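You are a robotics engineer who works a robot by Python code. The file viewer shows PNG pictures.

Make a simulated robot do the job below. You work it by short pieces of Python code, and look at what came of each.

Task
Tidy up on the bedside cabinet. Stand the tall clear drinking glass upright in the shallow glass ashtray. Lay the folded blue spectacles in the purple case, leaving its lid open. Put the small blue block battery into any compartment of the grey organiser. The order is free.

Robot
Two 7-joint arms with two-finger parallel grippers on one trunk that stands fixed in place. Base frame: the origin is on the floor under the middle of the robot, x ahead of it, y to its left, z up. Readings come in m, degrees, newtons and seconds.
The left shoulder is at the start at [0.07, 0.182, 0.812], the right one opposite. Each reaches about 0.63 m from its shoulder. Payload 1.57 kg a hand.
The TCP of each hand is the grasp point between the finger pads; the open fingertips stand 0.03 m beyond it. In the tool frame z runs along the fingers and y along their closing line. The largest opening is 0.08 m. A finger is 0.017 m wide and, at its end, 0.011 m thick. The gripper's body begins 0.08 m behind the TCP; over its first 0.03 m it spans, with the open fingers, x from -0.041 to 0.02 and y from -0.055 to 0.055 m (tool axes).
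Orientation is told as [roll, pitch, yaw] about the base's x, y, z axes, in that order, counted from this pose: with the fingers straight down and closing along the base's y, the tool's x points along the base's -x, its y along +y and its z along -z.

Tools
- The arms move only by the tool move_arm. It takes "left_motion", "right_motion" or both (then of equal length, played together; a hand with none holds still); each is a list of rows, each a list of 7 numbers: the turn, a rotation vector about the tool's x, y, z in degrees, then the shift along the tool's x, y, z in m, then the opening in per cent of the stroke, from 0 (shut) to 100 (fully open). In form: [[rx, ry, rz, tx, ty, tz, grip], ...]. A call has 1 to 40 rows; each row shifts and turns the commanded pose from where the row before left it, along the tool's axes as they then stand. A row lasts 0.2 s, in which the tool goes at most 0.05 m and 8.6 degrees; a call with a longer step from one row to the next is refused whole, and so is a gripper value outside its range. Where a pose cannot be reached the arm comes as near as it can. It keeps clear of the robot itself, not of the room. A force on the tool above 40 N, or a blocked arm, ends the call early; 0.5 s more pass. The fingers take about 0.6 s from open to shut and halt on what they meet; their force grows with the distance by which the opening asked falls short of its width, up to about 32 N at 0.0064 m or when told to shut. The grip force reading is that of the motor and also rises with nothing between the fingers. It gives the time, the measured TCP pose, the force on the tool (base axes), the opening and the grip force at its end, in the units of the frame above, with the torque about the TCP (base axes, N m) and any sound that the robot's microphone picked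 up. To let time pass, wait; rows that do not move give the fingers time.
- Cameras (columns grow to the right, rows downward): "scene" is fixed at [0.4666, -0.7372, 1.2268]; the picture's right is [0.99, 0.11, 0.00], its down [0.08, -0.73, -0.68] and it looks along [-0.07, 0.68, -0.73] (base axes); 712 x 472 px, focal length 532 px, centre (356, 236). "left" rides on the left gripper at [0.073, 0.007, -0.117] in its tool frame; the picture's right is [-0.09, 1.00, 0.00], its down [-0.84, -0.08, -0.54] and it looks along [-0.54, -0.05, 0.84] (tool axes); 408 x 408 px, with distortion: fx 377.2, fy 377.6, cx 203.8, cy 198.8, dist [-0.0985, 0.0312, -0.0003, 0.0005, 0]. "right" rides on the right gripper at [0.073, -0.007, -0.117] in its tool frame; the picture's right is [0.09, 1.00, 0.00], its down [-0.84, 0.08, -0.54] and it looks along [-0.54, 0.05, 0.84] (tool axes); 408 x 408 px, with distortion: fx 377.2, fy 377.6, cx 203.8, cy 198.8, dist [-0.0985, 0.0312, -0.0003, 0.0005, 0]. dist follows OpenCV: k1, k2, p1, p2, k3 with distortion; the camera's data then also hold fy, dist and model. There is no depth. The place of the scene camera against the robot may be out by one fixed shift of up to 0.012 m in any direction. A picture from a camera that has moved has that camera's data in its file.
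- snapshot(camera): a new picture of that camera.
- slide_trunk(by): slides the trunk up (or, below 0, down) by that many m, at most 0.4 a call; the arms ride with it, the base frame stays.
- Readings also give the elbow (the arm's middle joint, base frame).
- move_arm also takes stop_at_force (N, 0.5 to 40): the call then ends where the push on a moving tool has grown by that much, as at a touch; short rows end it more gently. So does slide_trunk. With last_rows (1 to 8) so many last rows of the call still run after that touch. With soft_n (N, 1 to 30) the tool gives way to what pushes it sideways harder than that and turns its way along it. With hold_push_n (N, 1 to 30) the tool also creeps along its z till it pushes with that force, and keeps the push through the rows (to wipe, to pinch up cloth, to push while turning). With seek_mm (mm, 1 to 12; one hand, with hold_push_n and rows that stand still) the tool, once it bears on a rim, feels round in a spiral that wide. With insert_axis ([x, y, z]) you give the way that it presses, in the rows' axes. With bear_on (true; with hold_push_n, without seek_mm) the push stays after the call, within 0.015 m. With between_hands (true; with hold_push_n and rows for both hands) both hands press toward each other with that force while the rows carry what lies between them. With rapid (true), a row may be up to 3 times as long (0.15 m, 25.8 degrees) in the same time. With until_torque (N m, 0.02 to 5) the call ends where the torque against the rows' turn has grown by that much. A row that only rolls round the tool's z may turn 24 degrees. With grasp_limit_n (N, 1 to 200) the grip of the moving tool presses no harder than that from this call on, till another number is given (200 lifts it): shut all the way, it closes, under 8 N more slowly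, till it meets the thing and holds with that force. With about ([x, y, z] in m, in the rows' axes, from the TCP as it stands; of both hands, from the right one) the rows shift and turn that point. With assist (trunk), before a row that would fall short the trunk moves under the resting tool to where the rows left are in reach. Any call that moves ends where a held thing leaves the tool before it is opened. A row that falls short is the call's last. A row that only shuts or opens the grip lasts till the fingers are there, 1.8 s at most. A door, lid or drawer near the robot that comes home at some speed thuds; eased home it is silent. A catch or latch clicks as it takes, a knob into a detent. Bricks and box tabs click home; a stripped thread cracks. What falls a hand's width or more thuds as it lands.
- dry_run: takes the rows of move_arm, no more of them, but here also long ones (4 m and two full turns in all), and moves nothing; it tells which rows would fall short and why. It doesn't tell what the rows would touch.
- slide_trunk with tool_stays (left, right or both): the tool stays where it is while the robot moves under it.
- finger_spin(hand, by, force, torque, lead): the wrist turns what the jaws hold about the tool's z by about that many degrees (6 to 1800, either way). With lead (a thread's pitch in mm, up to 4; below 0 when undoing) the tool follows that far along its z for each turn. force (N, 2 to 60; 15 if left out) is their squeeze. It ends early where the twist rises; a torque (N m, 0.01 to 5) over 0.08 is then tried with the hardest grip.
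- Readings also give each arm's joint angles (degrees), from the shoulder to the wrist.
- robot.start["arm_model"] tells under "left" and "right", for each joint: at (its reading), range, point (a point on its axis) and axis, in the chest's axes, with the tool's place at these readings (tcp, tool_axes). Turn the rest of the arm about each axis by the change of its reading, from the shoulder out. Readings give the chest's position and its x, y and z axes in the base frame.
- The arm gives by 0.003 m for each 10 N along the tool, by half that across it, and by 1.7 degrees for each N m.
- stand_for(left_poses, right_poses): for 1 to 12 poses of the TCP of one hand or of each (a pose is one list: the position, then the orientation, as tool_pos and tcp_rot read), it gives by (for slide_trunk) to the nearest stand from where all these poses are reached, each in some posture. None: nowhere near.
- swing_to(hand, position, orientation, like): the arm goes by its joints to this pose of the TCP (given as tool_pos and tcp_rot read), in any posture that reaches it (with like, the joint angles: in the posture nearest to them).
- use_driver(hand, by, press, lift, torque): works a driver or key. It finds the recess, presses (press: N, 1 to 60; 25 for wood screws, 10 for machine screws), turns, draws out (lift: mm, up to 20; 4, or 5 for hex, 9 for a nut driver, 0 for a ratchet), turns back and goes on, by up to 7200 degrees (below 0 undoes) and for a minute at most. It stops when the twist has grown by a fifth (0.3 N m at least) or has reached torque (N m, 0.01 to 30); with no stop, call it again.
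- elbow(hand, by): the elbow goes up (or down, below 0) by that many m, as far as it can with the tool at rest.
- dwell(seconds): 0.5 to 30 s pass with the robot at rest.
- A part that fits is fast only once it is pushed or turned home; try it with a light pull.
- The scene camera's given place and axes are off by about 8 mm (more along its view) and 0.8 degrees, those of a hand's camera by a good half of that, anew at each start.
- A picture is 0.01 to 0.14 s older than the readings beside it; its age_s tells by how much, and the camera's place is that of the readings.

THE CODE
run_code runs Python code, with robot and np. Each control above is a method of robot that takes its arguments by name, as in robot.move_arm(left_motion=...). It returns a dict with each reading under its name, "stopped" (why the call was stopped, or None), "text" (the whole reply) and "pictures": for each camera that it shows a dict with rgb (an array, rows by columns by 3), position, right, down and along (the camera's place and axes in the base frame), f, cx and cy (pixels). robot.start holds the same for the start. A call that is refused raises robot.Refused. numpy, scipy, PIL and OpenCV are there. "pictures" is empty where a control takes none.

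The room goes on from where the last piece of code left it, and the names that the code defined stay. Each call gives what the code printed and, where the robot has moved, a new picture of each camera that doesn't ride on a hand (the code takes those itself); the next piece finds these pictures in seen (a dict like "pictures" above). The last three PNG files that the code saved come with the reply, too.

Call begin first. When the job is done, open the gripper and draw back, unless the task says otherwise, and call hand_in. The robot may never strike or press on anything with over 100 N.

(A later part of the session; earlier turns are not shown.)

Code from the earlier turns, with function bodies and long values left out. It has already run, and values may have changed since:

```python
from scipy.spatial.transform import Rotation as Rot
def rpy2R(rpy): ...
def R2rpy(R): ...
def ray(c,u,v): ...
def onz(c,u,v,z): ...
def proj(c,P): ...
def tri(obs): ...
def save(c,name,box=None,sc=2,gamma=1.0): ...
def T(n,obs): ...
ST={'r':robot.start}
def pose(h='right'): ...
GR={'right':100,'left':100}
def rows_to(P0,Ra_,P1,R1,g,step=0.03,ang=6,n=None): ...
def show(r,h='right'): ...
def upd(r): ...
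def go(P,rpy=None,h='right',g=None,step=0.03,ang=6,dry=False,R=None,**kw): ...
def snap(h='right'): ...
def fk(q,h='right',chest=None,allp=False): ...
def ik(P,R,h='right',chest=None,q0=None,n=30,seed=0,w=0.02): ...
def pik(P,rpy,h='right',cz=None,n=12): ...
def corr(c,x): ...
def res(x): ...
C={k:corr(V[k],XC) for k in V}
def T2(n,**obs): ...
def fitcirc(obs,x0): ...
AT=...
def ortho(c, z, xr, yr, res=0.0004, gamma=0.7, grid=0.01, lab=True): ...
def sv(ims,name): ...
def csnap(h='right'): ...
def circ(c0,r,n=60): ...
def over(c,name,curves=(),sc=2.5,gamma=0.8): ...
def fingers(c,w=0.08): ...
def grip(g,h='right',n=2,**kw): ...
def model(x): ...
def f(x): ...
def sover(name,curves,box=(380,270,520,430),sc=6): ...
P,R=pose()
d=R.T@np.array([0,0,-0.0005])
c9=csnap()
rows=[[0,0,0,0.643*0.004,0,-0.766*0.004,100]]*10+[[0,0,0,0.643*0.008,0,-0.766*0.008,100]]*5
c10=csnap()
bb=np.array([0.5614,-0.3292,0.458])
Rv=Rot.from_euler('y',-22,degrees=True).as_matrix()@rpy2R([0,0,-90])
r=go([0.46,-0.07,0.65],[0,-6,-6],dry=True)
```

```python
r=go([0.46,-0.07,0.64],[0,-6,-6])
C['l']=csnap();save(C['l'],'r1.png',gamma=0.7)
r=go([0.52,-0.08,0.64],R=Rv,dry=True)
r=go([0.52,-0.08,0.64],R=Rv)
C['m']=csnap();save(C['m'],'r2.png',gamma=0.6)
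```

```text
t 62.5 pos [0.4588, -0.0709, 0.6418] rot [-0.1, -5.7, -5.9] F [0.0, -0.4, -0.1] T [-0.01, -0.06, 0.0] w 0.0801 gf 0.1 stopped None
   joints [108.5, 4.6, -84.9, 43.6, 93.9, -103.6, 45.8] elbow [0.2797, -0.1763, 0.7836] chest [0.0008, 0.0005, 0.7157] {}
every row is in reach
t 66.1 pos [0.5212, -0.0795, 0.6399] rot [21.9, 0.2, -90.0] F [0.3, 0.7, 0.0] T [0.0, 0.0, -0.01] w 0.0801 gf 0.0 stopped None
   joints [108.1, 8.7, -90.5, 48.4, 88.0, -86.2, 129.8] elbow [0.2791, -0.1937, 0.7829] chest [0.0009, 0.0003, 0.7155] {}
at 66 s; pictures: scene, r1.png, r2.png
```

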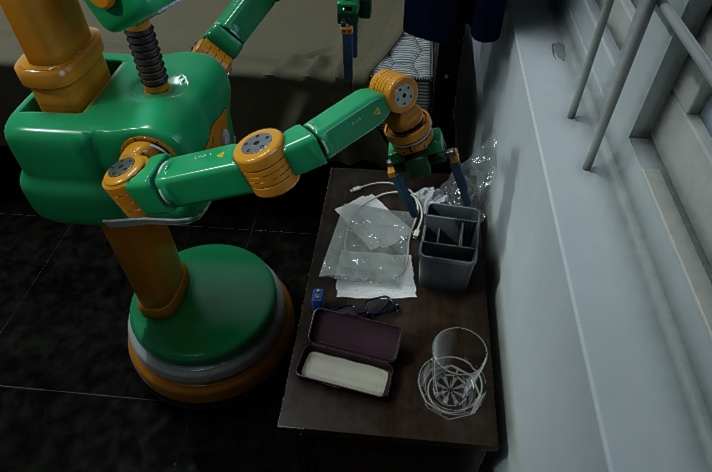

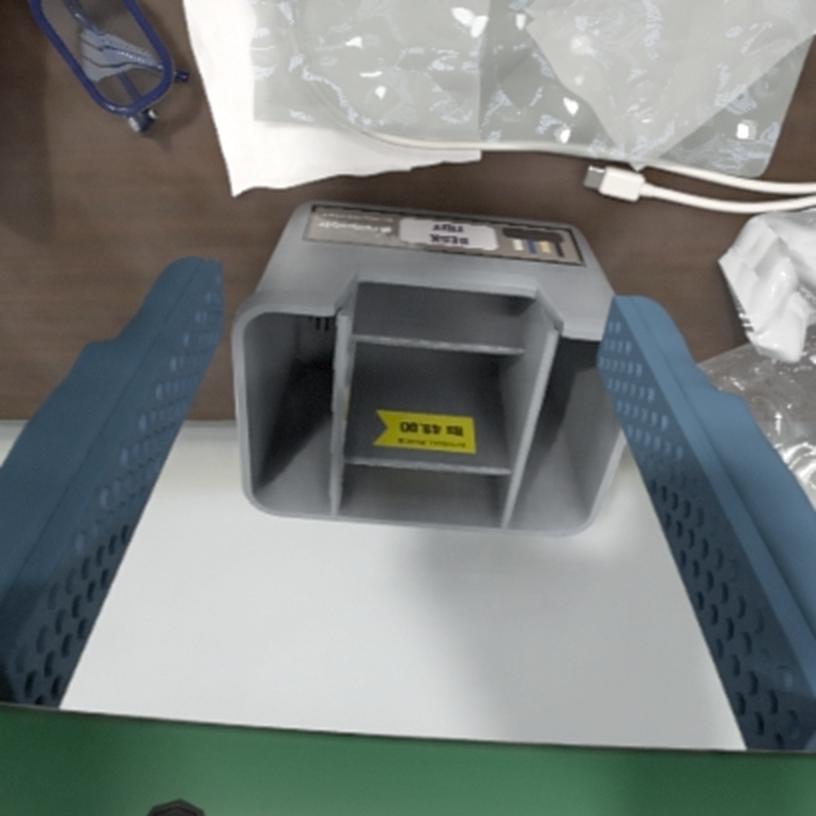

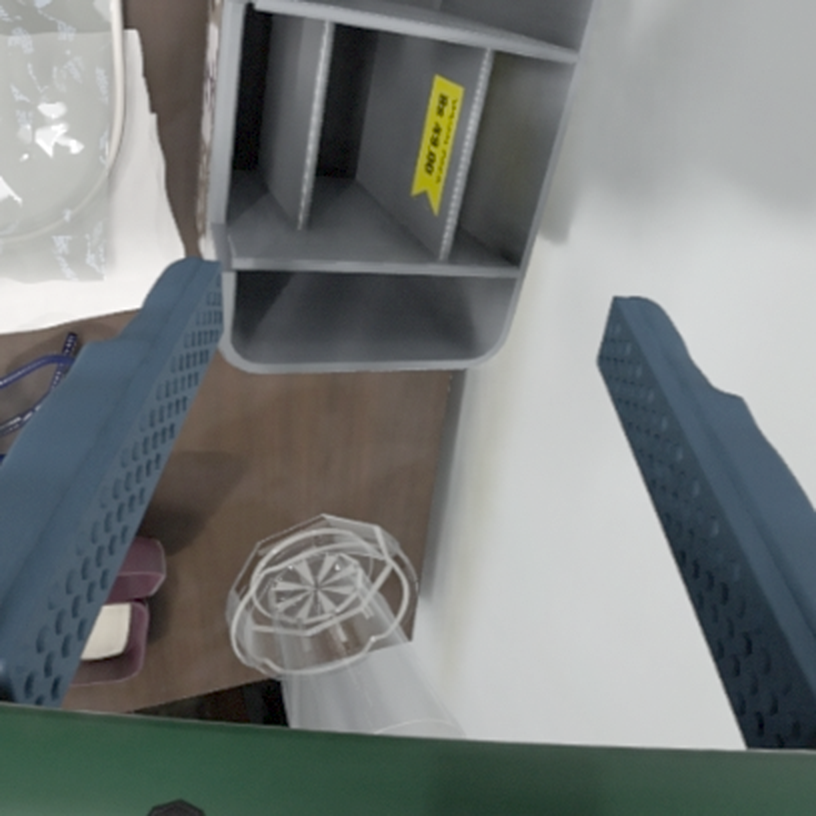

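```python
O={}
O['d1R']=T2('div1 right',l=(354,338),m=(302,229),j=(575,411),c=(449,510))
O['d1L']=T2('div1 left',l=(524,351),m=(330,22),c=(561,525))
O['d2R']=T2('div2 right',l=(345,460),m=(443,259),j=(534,517),c=(421,599))
O['d2L']=T2('div2 left',l=(510,472),m=(489,50),c=(543,614))
O['bR']=T2('back right',l=(334,517),m=(521,273),j=(508,568),c=(406,638))
O['bL']=T2('back left',l=(505,527),m=(578,58),c=(535,654),j=(659,589))
O['fR']=T2('front right',l=(343,315),m=(228,263),j=(575,380),c=(443,502))
O['nR']=T2('notch right inner',l=(358,281),m=(228,226),j=(572,357),c=(447,472))
O['nL']=T2('notch left inner',l=(535,297),m=(247,3),c=(578,490))
print('floor?',onz(C['m'],356/2,181/2,0.453),onz(C['m'],258/2,170/2,0.453))
```

```text
div1 right [ 0.5247 -0.0904  0.5315] [[3.4, 3.3], [-4.6, -1.0], [-3.1, -1.1], [-0.6, 1.1]]
div1 left [ 0.5355 -0.0324  0.5228] [[-1.5, 2.0], [-1.7, -2.1], [0.1, -0.5]]
div2 right [ 0.5696 -0.0982  0.5446] [[-0.6, 1.6], [-0.5, -0.3], [-0.5, 0.0], [0.8, -0.9]]
div2 left [ 0.5765 -0.0361  0.5436] [[-0.9, 1.5], [-0.2, -0.3], [0.6, -0.9]]
back right [ 0.5978 -0.104   0.5464] [[-0.2, 0.5], [-0.7, -0.5], [0.0, 0.7], [-0.0, -0.5]]
back left [ 0.6036 -0.0361  0.5473] [[-0.6, 1.5], [-0.6, -0.7], [0.1, -0.8], [0.0, 0.0]]
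front right [ 0.5032 -0.0948  0.547 ] [[-1.2, 0.6], [1.6, 1.3], [0.9, 0.6], [1.0, -1.8]]
notch right inner [ 0.5061 -0.0917  0.523 ] [[-1.1, 2.6], [-0.9, -0.5], [-0.4, -0.3], [0.9, -1.0]]
notch left inner [ 0.5124 -0.0292  0.5227] [[0.1, 2.0], [-1.3, -0.7], [-0.4, -0.8]]
floor? [ 0.57171269 -0.10172196  0.453     ] [ 0.53087107 -0.09605708  0.453     ]
at 66 s; pictures: none, as the robot has not moved
```

```python
for th in (20,22,24):
    R=rpy2R([0,-th,-5]);tip=np.array([0.559,-0.066,0.49])
    for dz in (0,0.10):
        o=ik(tip+[0,0,dz]-0.03*R[:,2],R,q0=np.array([100,10,-88,40,90,-86,45.]));print(th,dz,np.round(o[0][0]),round(o[0][3],3))
    print(robot.stand_for(right_poses=[[*map(float,tip+[0,0,dz]-0.03*R[:,2]),0,-th,-5] for dz in (0,0.1)])['text'][:200])
Rb_=rpy2R([0,-23,-90]);print(Rb_[:,2])
tipB=np.array([0.329,-0.1935,0.485]);PB=tipB-0.03*Rb_[:,2]
for P in (PB,PB-0.06*Rb_[:,2]):
    o=ik(P,Rb_,q0=np.array(ST['r']['right_joint angles']));print(np.round(o[0][0]),np.round(o[0][2],2),round(o[0][3],3))
r=go(PB-0.08*Rb_[:,2]+[0,0,0.03],R=Rb_,dry=True)
```

```text
20 0 [ 89. -11. -81.  13.  71. -73.  30.] 0.242
20 0.1 [103. -10. -83.  12.  78. -84.  28.] 1.038
by: None
22 0 [ 87.  -4. -80.  28.  66. -75.  38.] 0.002
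22 0.1 [103. -11. -81.  12.  76. -83.  28.] 0.503
by: None
24 0 [ 86.   1. -82.  38.  65. -75.  44.] 0.001
24 0.1 [102.  -8. -79.  18.  72. -83.  32.] 0.013
by: None
[ 8.32667268e-17 -3.90731128e-01 -9.20504853e-01]
[ 110.   31. -117.  112.   95.  -91.  166.] [ 0.26 -0.28  0.77] 0.001
[ 124.   24. -120.  108.  110.  -91.  162.] [ 0.25 -0.25  0.82] 0.001
every row is in reach
at 66 s; pictures: scene
```

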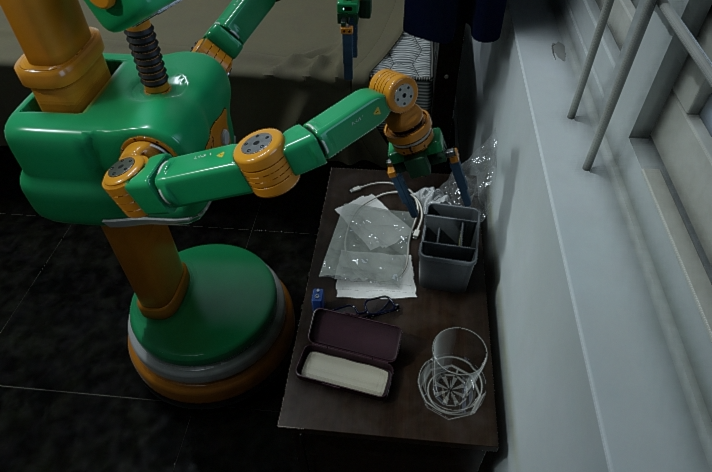

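```python
def path_rows(wps,g=None,h='right',step=0.045,ang=8):
    P0,Rc=pose(h);rows=[]
    for P,R in wps:
        rows+=rows_to(P0,Rc,P,R,GR[h] if g is None else g,step,ang);P0,Rc=np.array(P),R
    return rows
for th in (23,25,27,30):
    R=rpy2R([0,-th,-5]);tip=np.array([0.559,-0.066,0.49]);P=tip-0.03*R[:,2]
    rows=path_rows([(P+[-0.03,0,0.105],R),(P+[0,0,0.09],R),(P,R)])
    print(th,len(rows),robot.dry_run(right_motion=rows)['text'])
    print(robot.stand_for(right_poses=[[*map(float,P),0,-th,-5]])['text'][:300])
```

```text
23 14 every row is in reach
by: None
25 14 every row is in reach
by: None
27 14 every row is in reach
by: 0.0
30 14 every row is in reach
by: 0.0
at 66 s; pictures: scene
```

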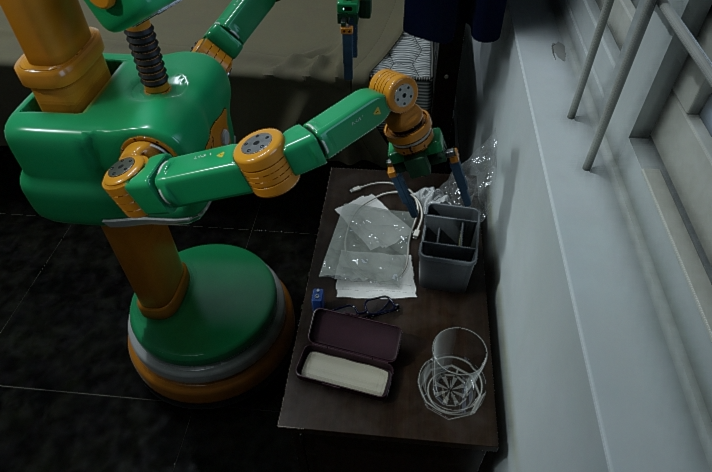

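```python
r=upd(robot.slide_trunk(by=0.04,tool_stays='right'));show(r)
Rb_=rpy2R([0,-24,-90]);zb=Rb_[:,2]
tipB=np.array([0.329,-0.1935,0.485]);PB=tipB-0.03*zb
rows=path_rows([(PB-0.08*zb+[0,0,0.03],Rb_),(PB,Rb_)]);print(robot.dry_run(right_motion=rows)['text'])
r=go([0.40,-0.12,0.64],[0,-10,-90],g=55)
r=go(PB-0.05*zb,R=Rb_,step=0.02)
def box(c0,dx,dy,z,yaw=0,n=12):
    a=np.array([np.cos(np.radians(yaw)),np.sin(np.radians(yaw))]);b=np.array([-a[1],a[0]])
    cs=[np.array(c0[:2])+i*dx/2*a+j*dy/2*b for i,j in ((-1,-1),(1,-1),(1,1),(-1,1),(-1,-1))]
    Q=np.concatenate([np.linspace(cs[i],cs[i+1],n) for i in range(4)]);return np.c_[Q,np.full(len(Q),z)]
C['n']=csnap();over(C['n'],'r1.png',[box((0.329,-0.1905),0.0175,0.0265,0.4965),box((0.329,-0.1905),0.0175,0.0265,0.451)]+fingers(C['n'],0.044))
```

```text
t 67.4 pos [0.5196, -0.079, 0.6388] rot [21.9, 0.3, -89.8] F [0.7, -0.3, -0.1] T [0.03, 0.02, -0.03] w 0.0801 gf 0.1 stopped None
   joints [103.2, 12.3, -92.6, 57.0, 85.3, -81.2, 135.1] elbow [0.2837, -0.2059, 0.8037] chest [0.0019, 0.0008, 0.757] {}
every row is in reach
t 69.2 pos [0.4003, -0.1209, 0.6401] rot [-0.1, -10.0, -90.1] F [0.4, -1.3, 0.1] T [-0.01, -0.04, 0.0] w 0.044 gf 0.0 stopped None
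   joints [107.7, 21.2, -94.2, 78.2, 100.2, -103.9, 146.4] elbow [0.2726, -0.2395, 0.8216] chest [0.0011, 0.0003, 0.7589] {}
t 70.9 pos [0.328, -0.1601, 0.5575] rot [0.3, -23.9, -90.4] F [0.8, -0.1, -0.2] T [0.02, -0.01, -0.01] w 0.044 gf 0.1 stopped None
   joints [104.2, 27.2, -108.7, 109.9, 93.6, -98.0, 170.2] elbow [0.2691, -0.2657, 0.8008] chest [0.0016, 0.0011, 0.7589] {}
at 71 s; pictures: scene, r1.png
```

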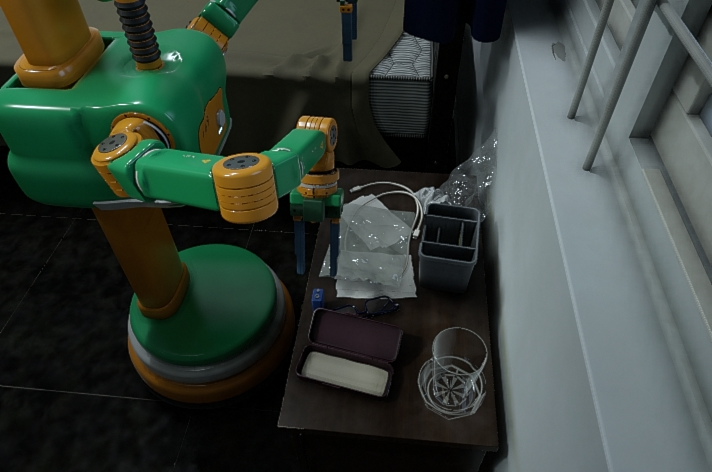

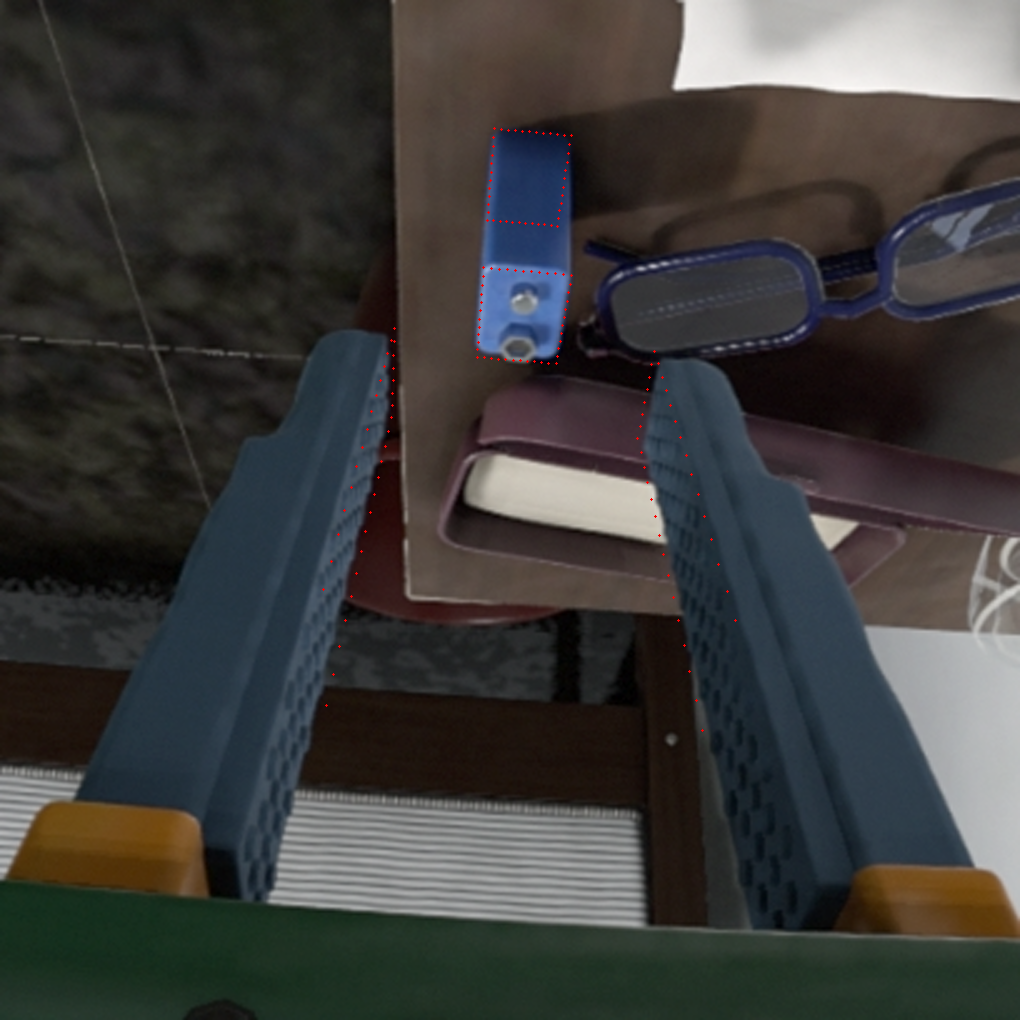

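```python
r=go(PB+[0,0.0005,-0.001],R=Rb_,step=0.008,g=45,stop_at_force=3)
c11=csnap();over(c11,'r1.png',[box((0.329,-0.1905),0.0175,0.0265,0.4965),box((0.329,-0.1905),0.0175,0.0265,0.451)]+fingers(c11,0.036))
_=sover('s.png',fingers(c11,0.036),box=(280,240,400,350),sc=8)
```

```text
t 73.3 pos [0.3303, -0.1801, 0.511] rot [0.2, -24.0, -90.0] F [0.0, -0.1, -0.8] T [0.0, 0.02, -0.02] w 0.036 gf 0.1 stopped None
   joints [97.7, 30.5, -113.8, 110.2, 84.6, -92.7, 169.3] elbow [0.2657, -0.2756, 0.7785] chest [0.0017, 0.001, 0.7589] {}
at 73 s; pictures: scene, r1.png, s.png
```

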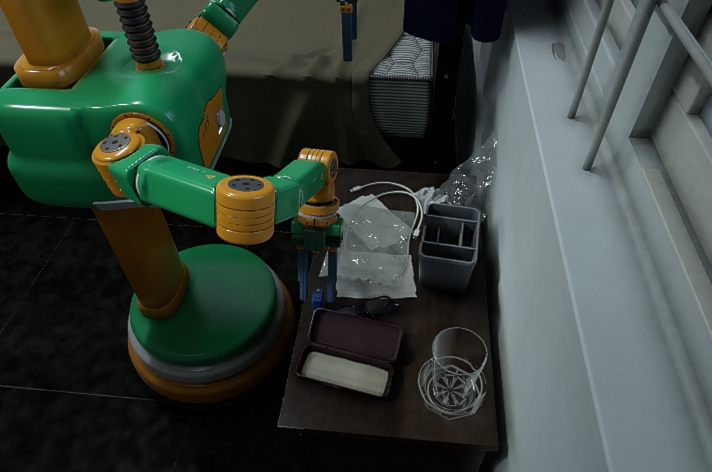

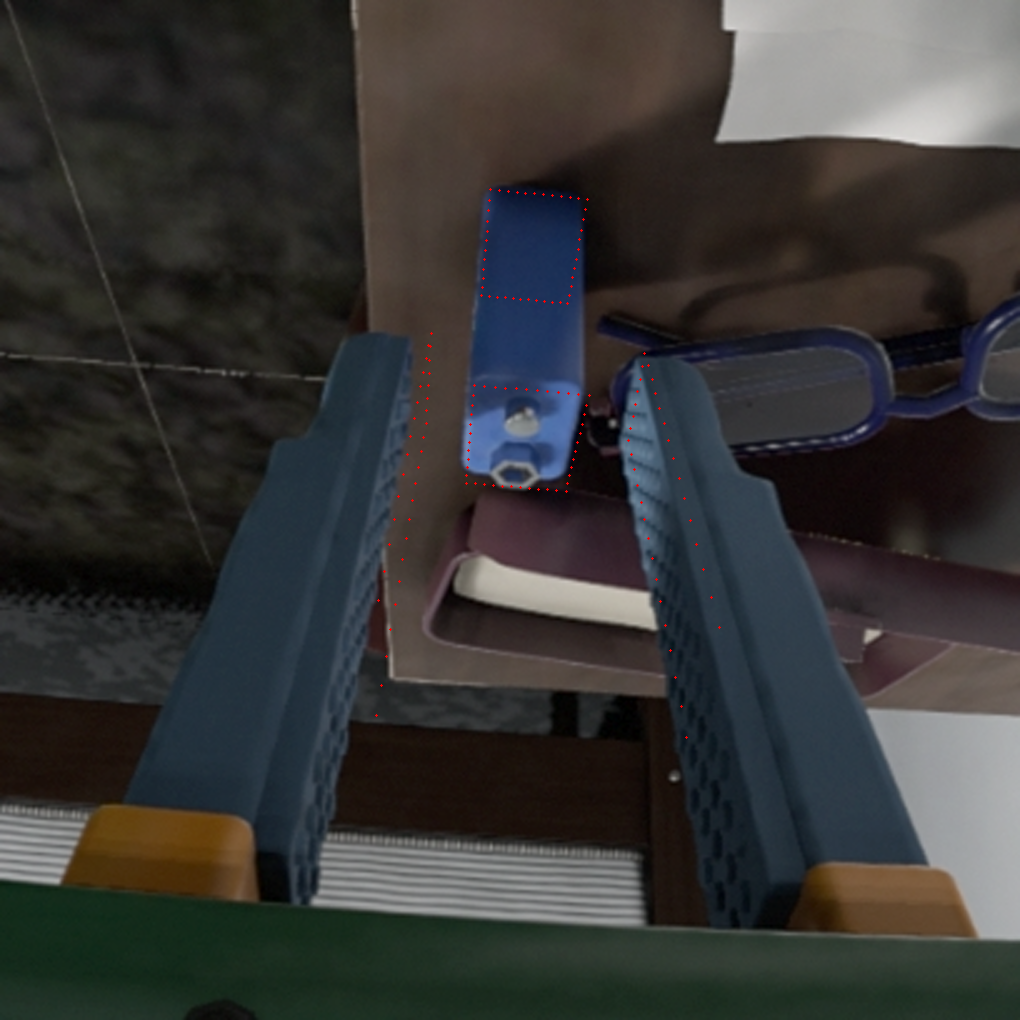

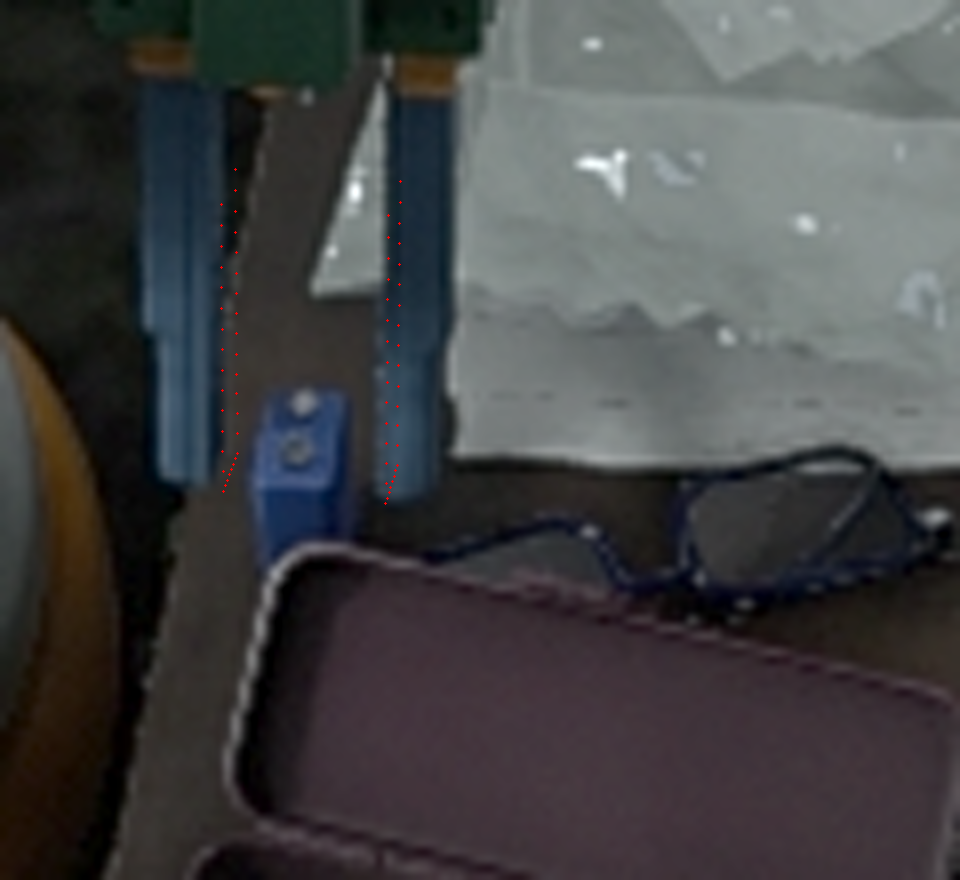

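```python
r=grip(0,grasp_limit_n=20,n=6)
r=upd(robot.dwell(seconds=0.6));show(r)
c12=csnap();over(c12,'r1.png')
PBg,RBg=pose()
d=RBg.T@np.array([0,0.001,0.004])
r=upd(robot.move_arm(right_motion=[[0,0,0,*map(float,d),0]]*3));show(r)
c13=csnap();over(c13,'r2.png')
```

```text
t 75.2 pos [0.3305, -0.1802, 0.5121] rot [-0.2, -24.2, -90.0] F [-0.1, -0.3, 0.1] T [0.03, 0.02, -0.01] w 0.0165 gf 18.5 stopped None
   joints [98.7, 29.9, -115.0, 109.8, 85.5, -91.8, 169.0] elbow [0.2695, -0.273, 0.7784] chest [0.0014, -0.0002, 0.7578] {}
t 75.8 pos [0.3305, -0.1802, 0.5121] rot [-0.2, -24.2, -90.0] F [0.2, -0.4, 0.0] T [-0.01, 0.02, 0.0] w 0.0165 gf 18.6 stopped None
   joints [98.7, 29.9, -115.0, 109.8, 85.5, -91.8, 169.0] elbow [0.2695, -0.273, 0.7784] chest [0.0014, -0.0002, 0.7578] {}
t 76.7 pos [0.3302, -0.1782, 0.5247] rot [-0.2, -24.2, -90.0] F [-0.1, 1.3, 0.8] T [0.03, 0.0, -0.03] w 0.0165 gf 18.5 stopped None
   joints [100.2, 29.7, -113.6, 110.2, 87.5, -93.4, 168.9] elbow [0.2675, -0.2717, 0.7841] chest [0.0015, -0.0002, 0.7578] {}
at 77 s; pictures: scene, r1.png, r2.png
```

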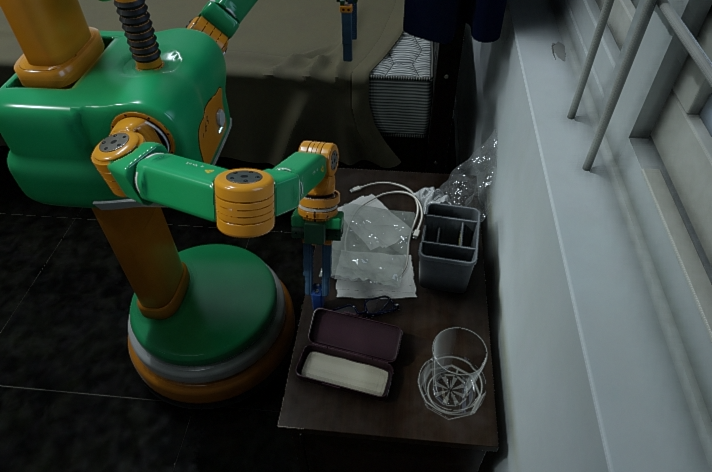

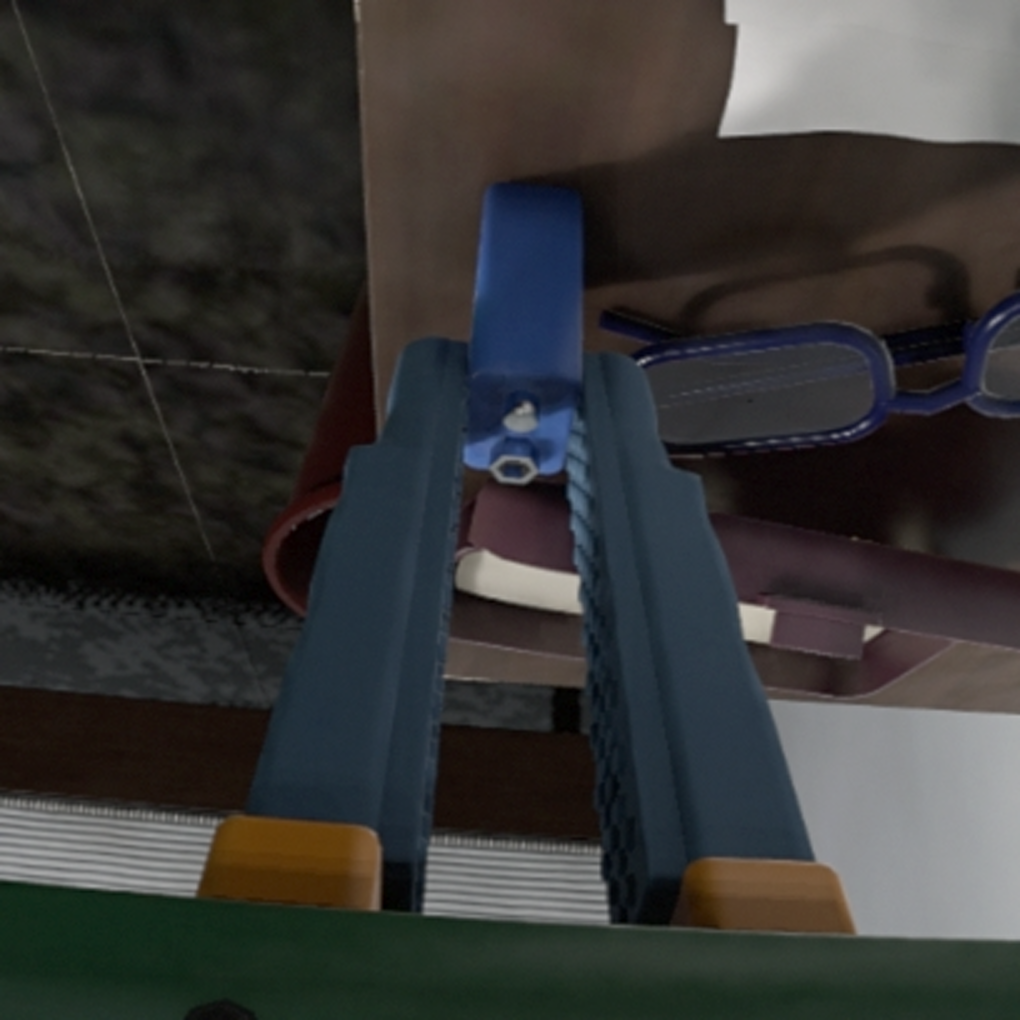

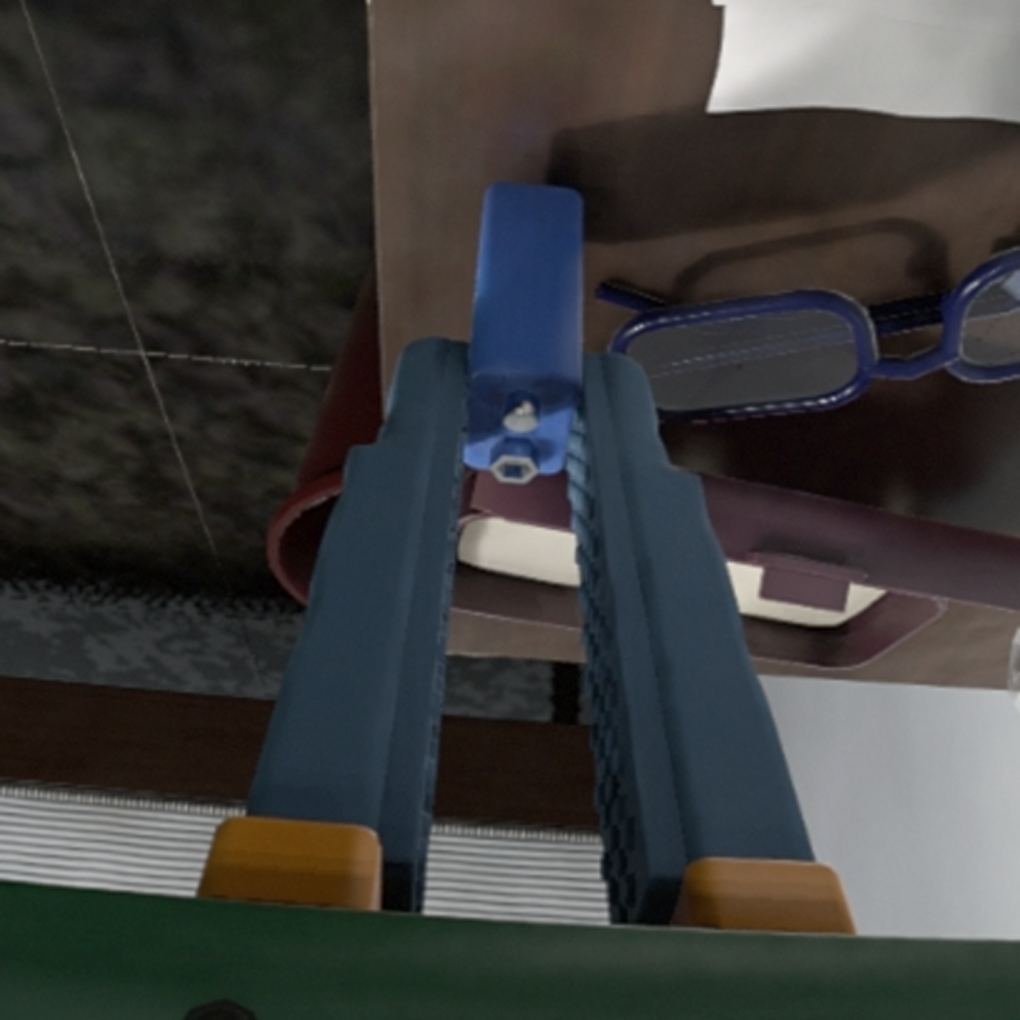

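```python
bat_t=RBg.T@(np.array([0.329,-0.1903,0.451])-PBg);bat_t[1]=0;print(bat_t)
Ro=rpy2R([0,-24.2,-5])
botT=np.array([0.5548,-0.0657,0.454])
PO=botT-Ro@bat_t;print(PO,PO+0.03*Ro[:,2])
r=go([0.345,-0.16,0.60],R=RBg,step=0.02)
wps=[(np.array([0.44,-0.10,0.64]),Ro),(PO+[-0.03,0,0.115],Ro),(PO+[0,0,0.105],Ro),(PO,Ro)]
print(robot.dry_run(right_motion=path_rows(wps))['text'])
r=go(wps[0][0],R=Ro,step=0.02,ang=5)
r=go(wps[1][0],R=Ro,step=0.02)
r=go(wps[2][0],R=Ro,step=0.01)
def batbox(z0=0):
    P,R=pose();b=P+R@bat_t;return b,[box(b,0.0265,0.0175,b[2],-5),box(b,0.0265,0.0175,b[2]+0.0455,-5)]
def seg(a,b,n=20): return np.linspace(a,b,n)
ORG=[seg([0.530,-0.096,0.523],[0.5355,-0.034,0.523]),seg(O['d2R'],O['d2L']),seg([0.5025,-0.0955,0.547],[0.5975,-0.1038,0.547]),seg([0.509,-0.0278,0.547],O['bL'])]
b,bx=batbox();print(b)
c14=csnap();over(c14,'r1.png',bx+ORG)
_=sover('s.png',bx+ORG,box=(390,160,510,300),sc=7)
```

```text
[0.01583388 0.         0.05987563]
[ 0.54473644 -0.06481955  0.51510444] [ 0.55698734 -0.06589137  0.48774084]
t 77.9 pos [0.3441, -0.1596, 0.5992] rot [-0.3, -24.2, -90.0] F [0.0, 0.1, -0.4] T [-0.01, 0.02, 0.02] w 0.0165 gf 18.9 stopped None
   joints [113.2, 25.1, -109.8, 103.0, 101.5, -99.7, 162.3] elbow [0.2626, -0.2557, 0.8314] chest [0.0001, 0.0006, 0.7564] {}
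every row is in reach
t 82.0 pos [0.4395, -0.0984, 0.6405] rot [0.1, -24.6, -4.4] F [0.1, -0.3, -0.3] T [0.03, 0.04, 0.02] w 0.0165 gf 18.8 stopped None
   joints [112.3, 30.0, -100.0, 100.4, 85.3, -81.0, 75.1] elbow [0.2595, -0.2705, 0.8315] chest [0.0021, 0.0006, 0.7583] {}
t 83.4 pos [0.5161, -0.0654, 0.6297] rot [-0.2, -23.8, -5.0] F [0.2, 0.3, -0.6] T [-0.03, 0.02, -0.01] w 0.0165 gf 19.2 stopped None
   joints [105.9, 10.1, -100.7, 61.2, 87.4, -77.2, 57.1] elbow [0.2825, -0.1977, 0.8158] chest [0.0026, 0.0015, 0.7585] {}
t 85.3 pos [0.5437, -0.0642, 0.6203] rot [-0.1, -24.4, -5.2] F [-0.6, -0.1, -1.4] T [0.01, 0.05, 0.0] w 0.0165 gf 18.6 stopped None
   joints [101.8, 2.1, -99.8, 42.2, 87.2, -75.1, 46.5] elbow [0.2852, -0.167, 0.7976] chest [0.0026, 0.0015, 0.7585] {}
[ 0.55396327 -0.06523897  0.55923127]
at 85 s; pictures: scene, r1.png, s.png
```

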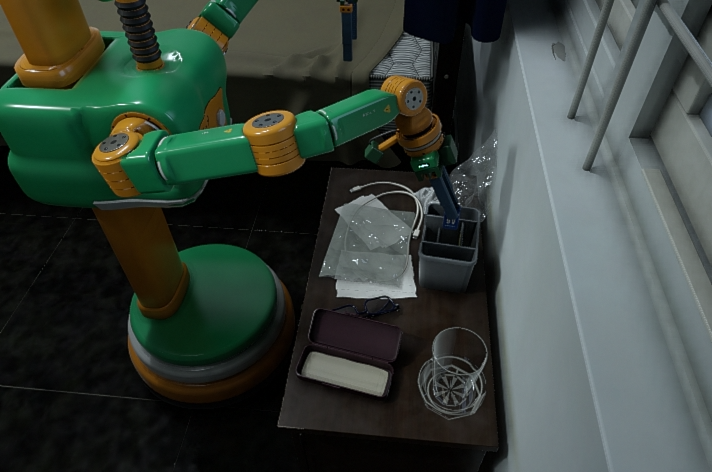

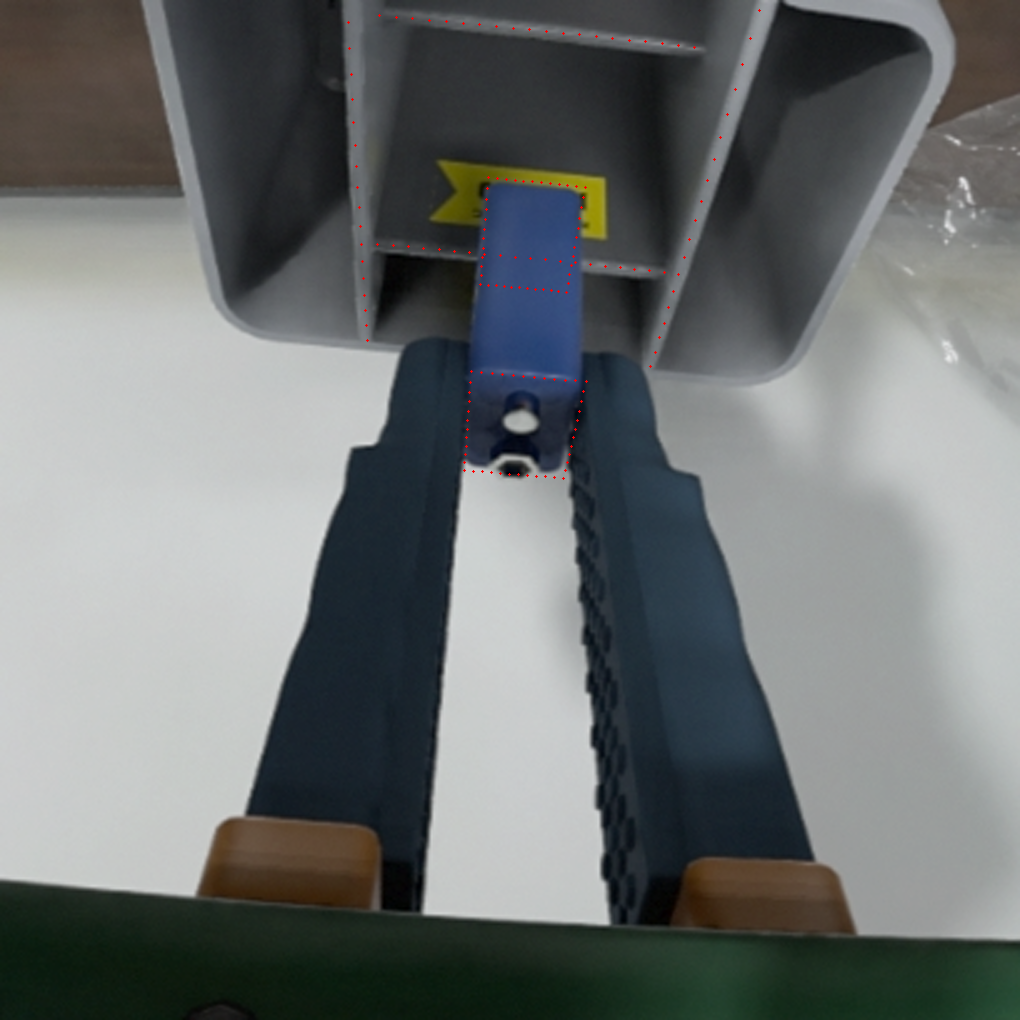

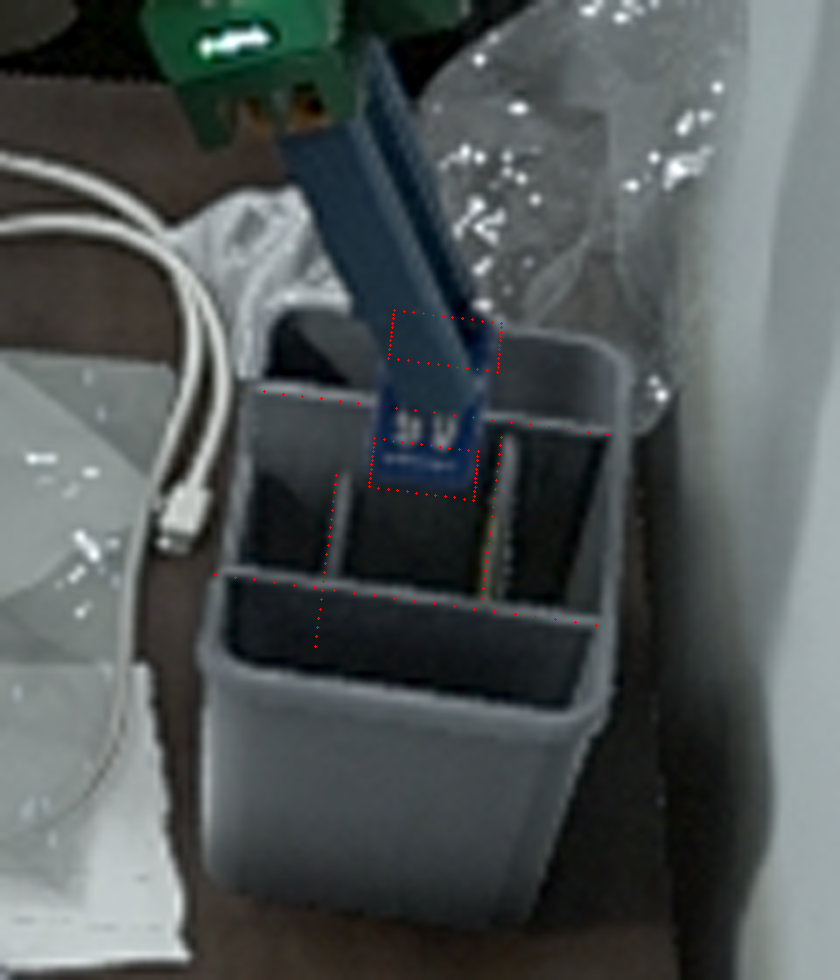

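```python
PO2=PO+[0.0017,0,0]
r=go(PO2+[0,0,0.10],R=Ro,step=0.005)
r=go(PO2+[0,0,0.05],R=Ro,step=0.005,stop_at_force=2.5)
b,bx=batbox();print(b)
c14=csnap();over(c14,'r1.png',bx+ORG)
_=sover('s.png',bx+ORG+fingers(c14,0.045),box=(390,160,510,300),sc=7)
```

```text
t 86.0 pos [0.5461, -0.066, 0.6168] rot [0.4, -24.1, -5.3] F [-0.6, -0.1, -0.8] T [-0.01, 0.01, 0.02] w 0.0165 gf 18.4 stopped None
   joints [100.8, 1.7, -99.5, 40.2, 87.3, -74.4, 45.2] elbow [0.2877, -0.167, 0.7955] chest [0.0027, 0.0015, 0.7585] {}
t 88.6 pos [0.5481, -0.0655, 0.5646] rot [-0.1, -24.1, -4.9] F [0.3, 0.8, -0.9] T [0.0, 0.01, -0.01] w 0.0165 gf 18.7 stopped None
   joints [93.8, 2.0, -101.2, 41.5, 83.1, -68.5, 47.7] elbow [0.2902, -0.1686, 0.7669] chest [0.0027, 0.0015, 0.7585] {}
[ 0.55804984 -0.06645789  0.5034781 ]
at 89 s; pictures: scene, r1.png, s.png
```

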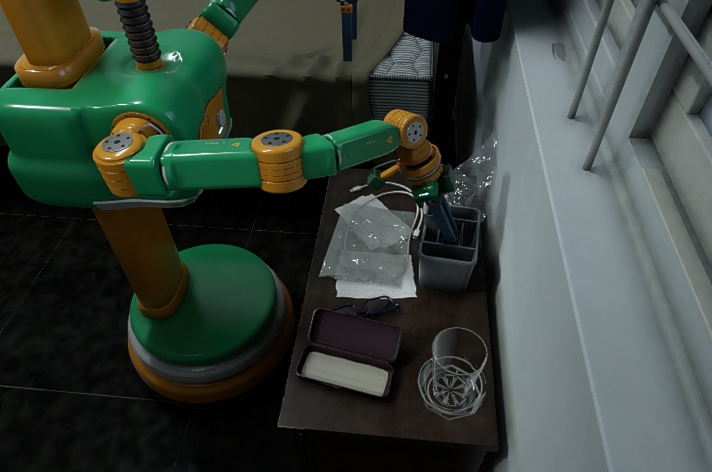

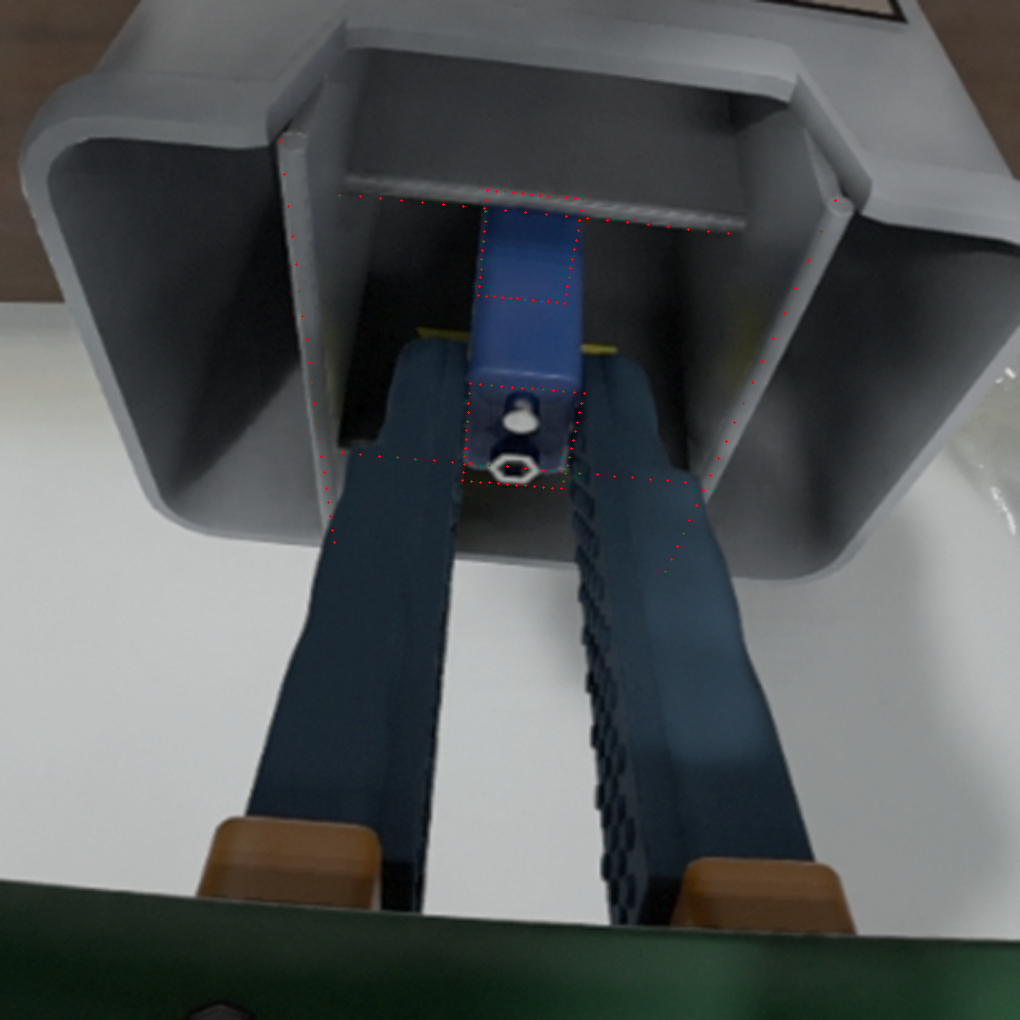

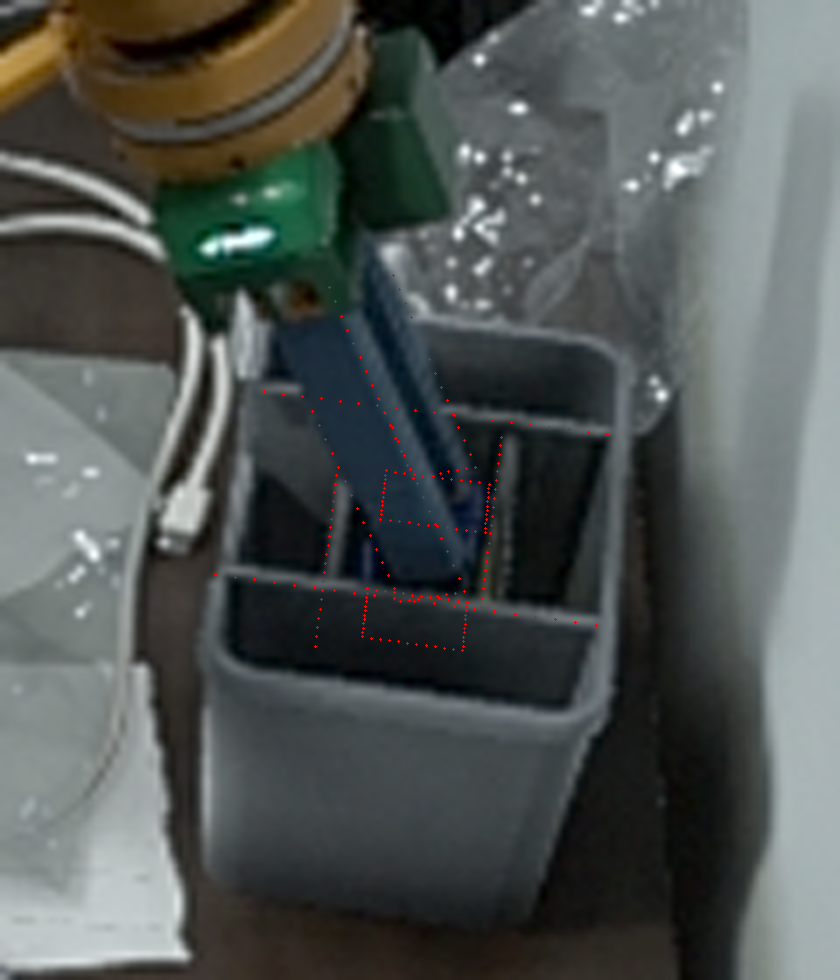

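```python
def rel(d,n,g=None,h='right',**kw):
    P,R=pose(h);t=R.T@np.array(d,float)/n
    if g is None: g=GR[h]
    GR[h]=g
    r=upd(robot.move_arm(**{h+'_motion':[[0,0,0,*map(float,t),g]]*n},**kw));show(r,h);return r
r=rel([0,0,-0.035],12,stop_at_force=2)
b,bx=batbox();print(b)
c14=csnap();over(c14,'r1.png',bx+ORG)
_=sover('s.png',ORG,box=(390,160,510,300),sc=7)
```

```text
t 91.3 pos [0.5461, -0.0655, 0.5275] rot [0.0, -24.1, -4.8] F [-1.2, 0.7, -0.6] T [0.01, -0.01, 0.04] w 0.0165 gf 18.7 stopped None
   joints [88.8, 1.6, -102.2, 40.7, 80.2, -64.2, 49.0] elbow [0.2881, -0.1665, 0.7501] chest [0.0027, 0.0015, 0.7585] {}
[ 0.55606028 -0.06633639  0.46637802]
at 91 s; pictures: scene, r1.png, s.png
```

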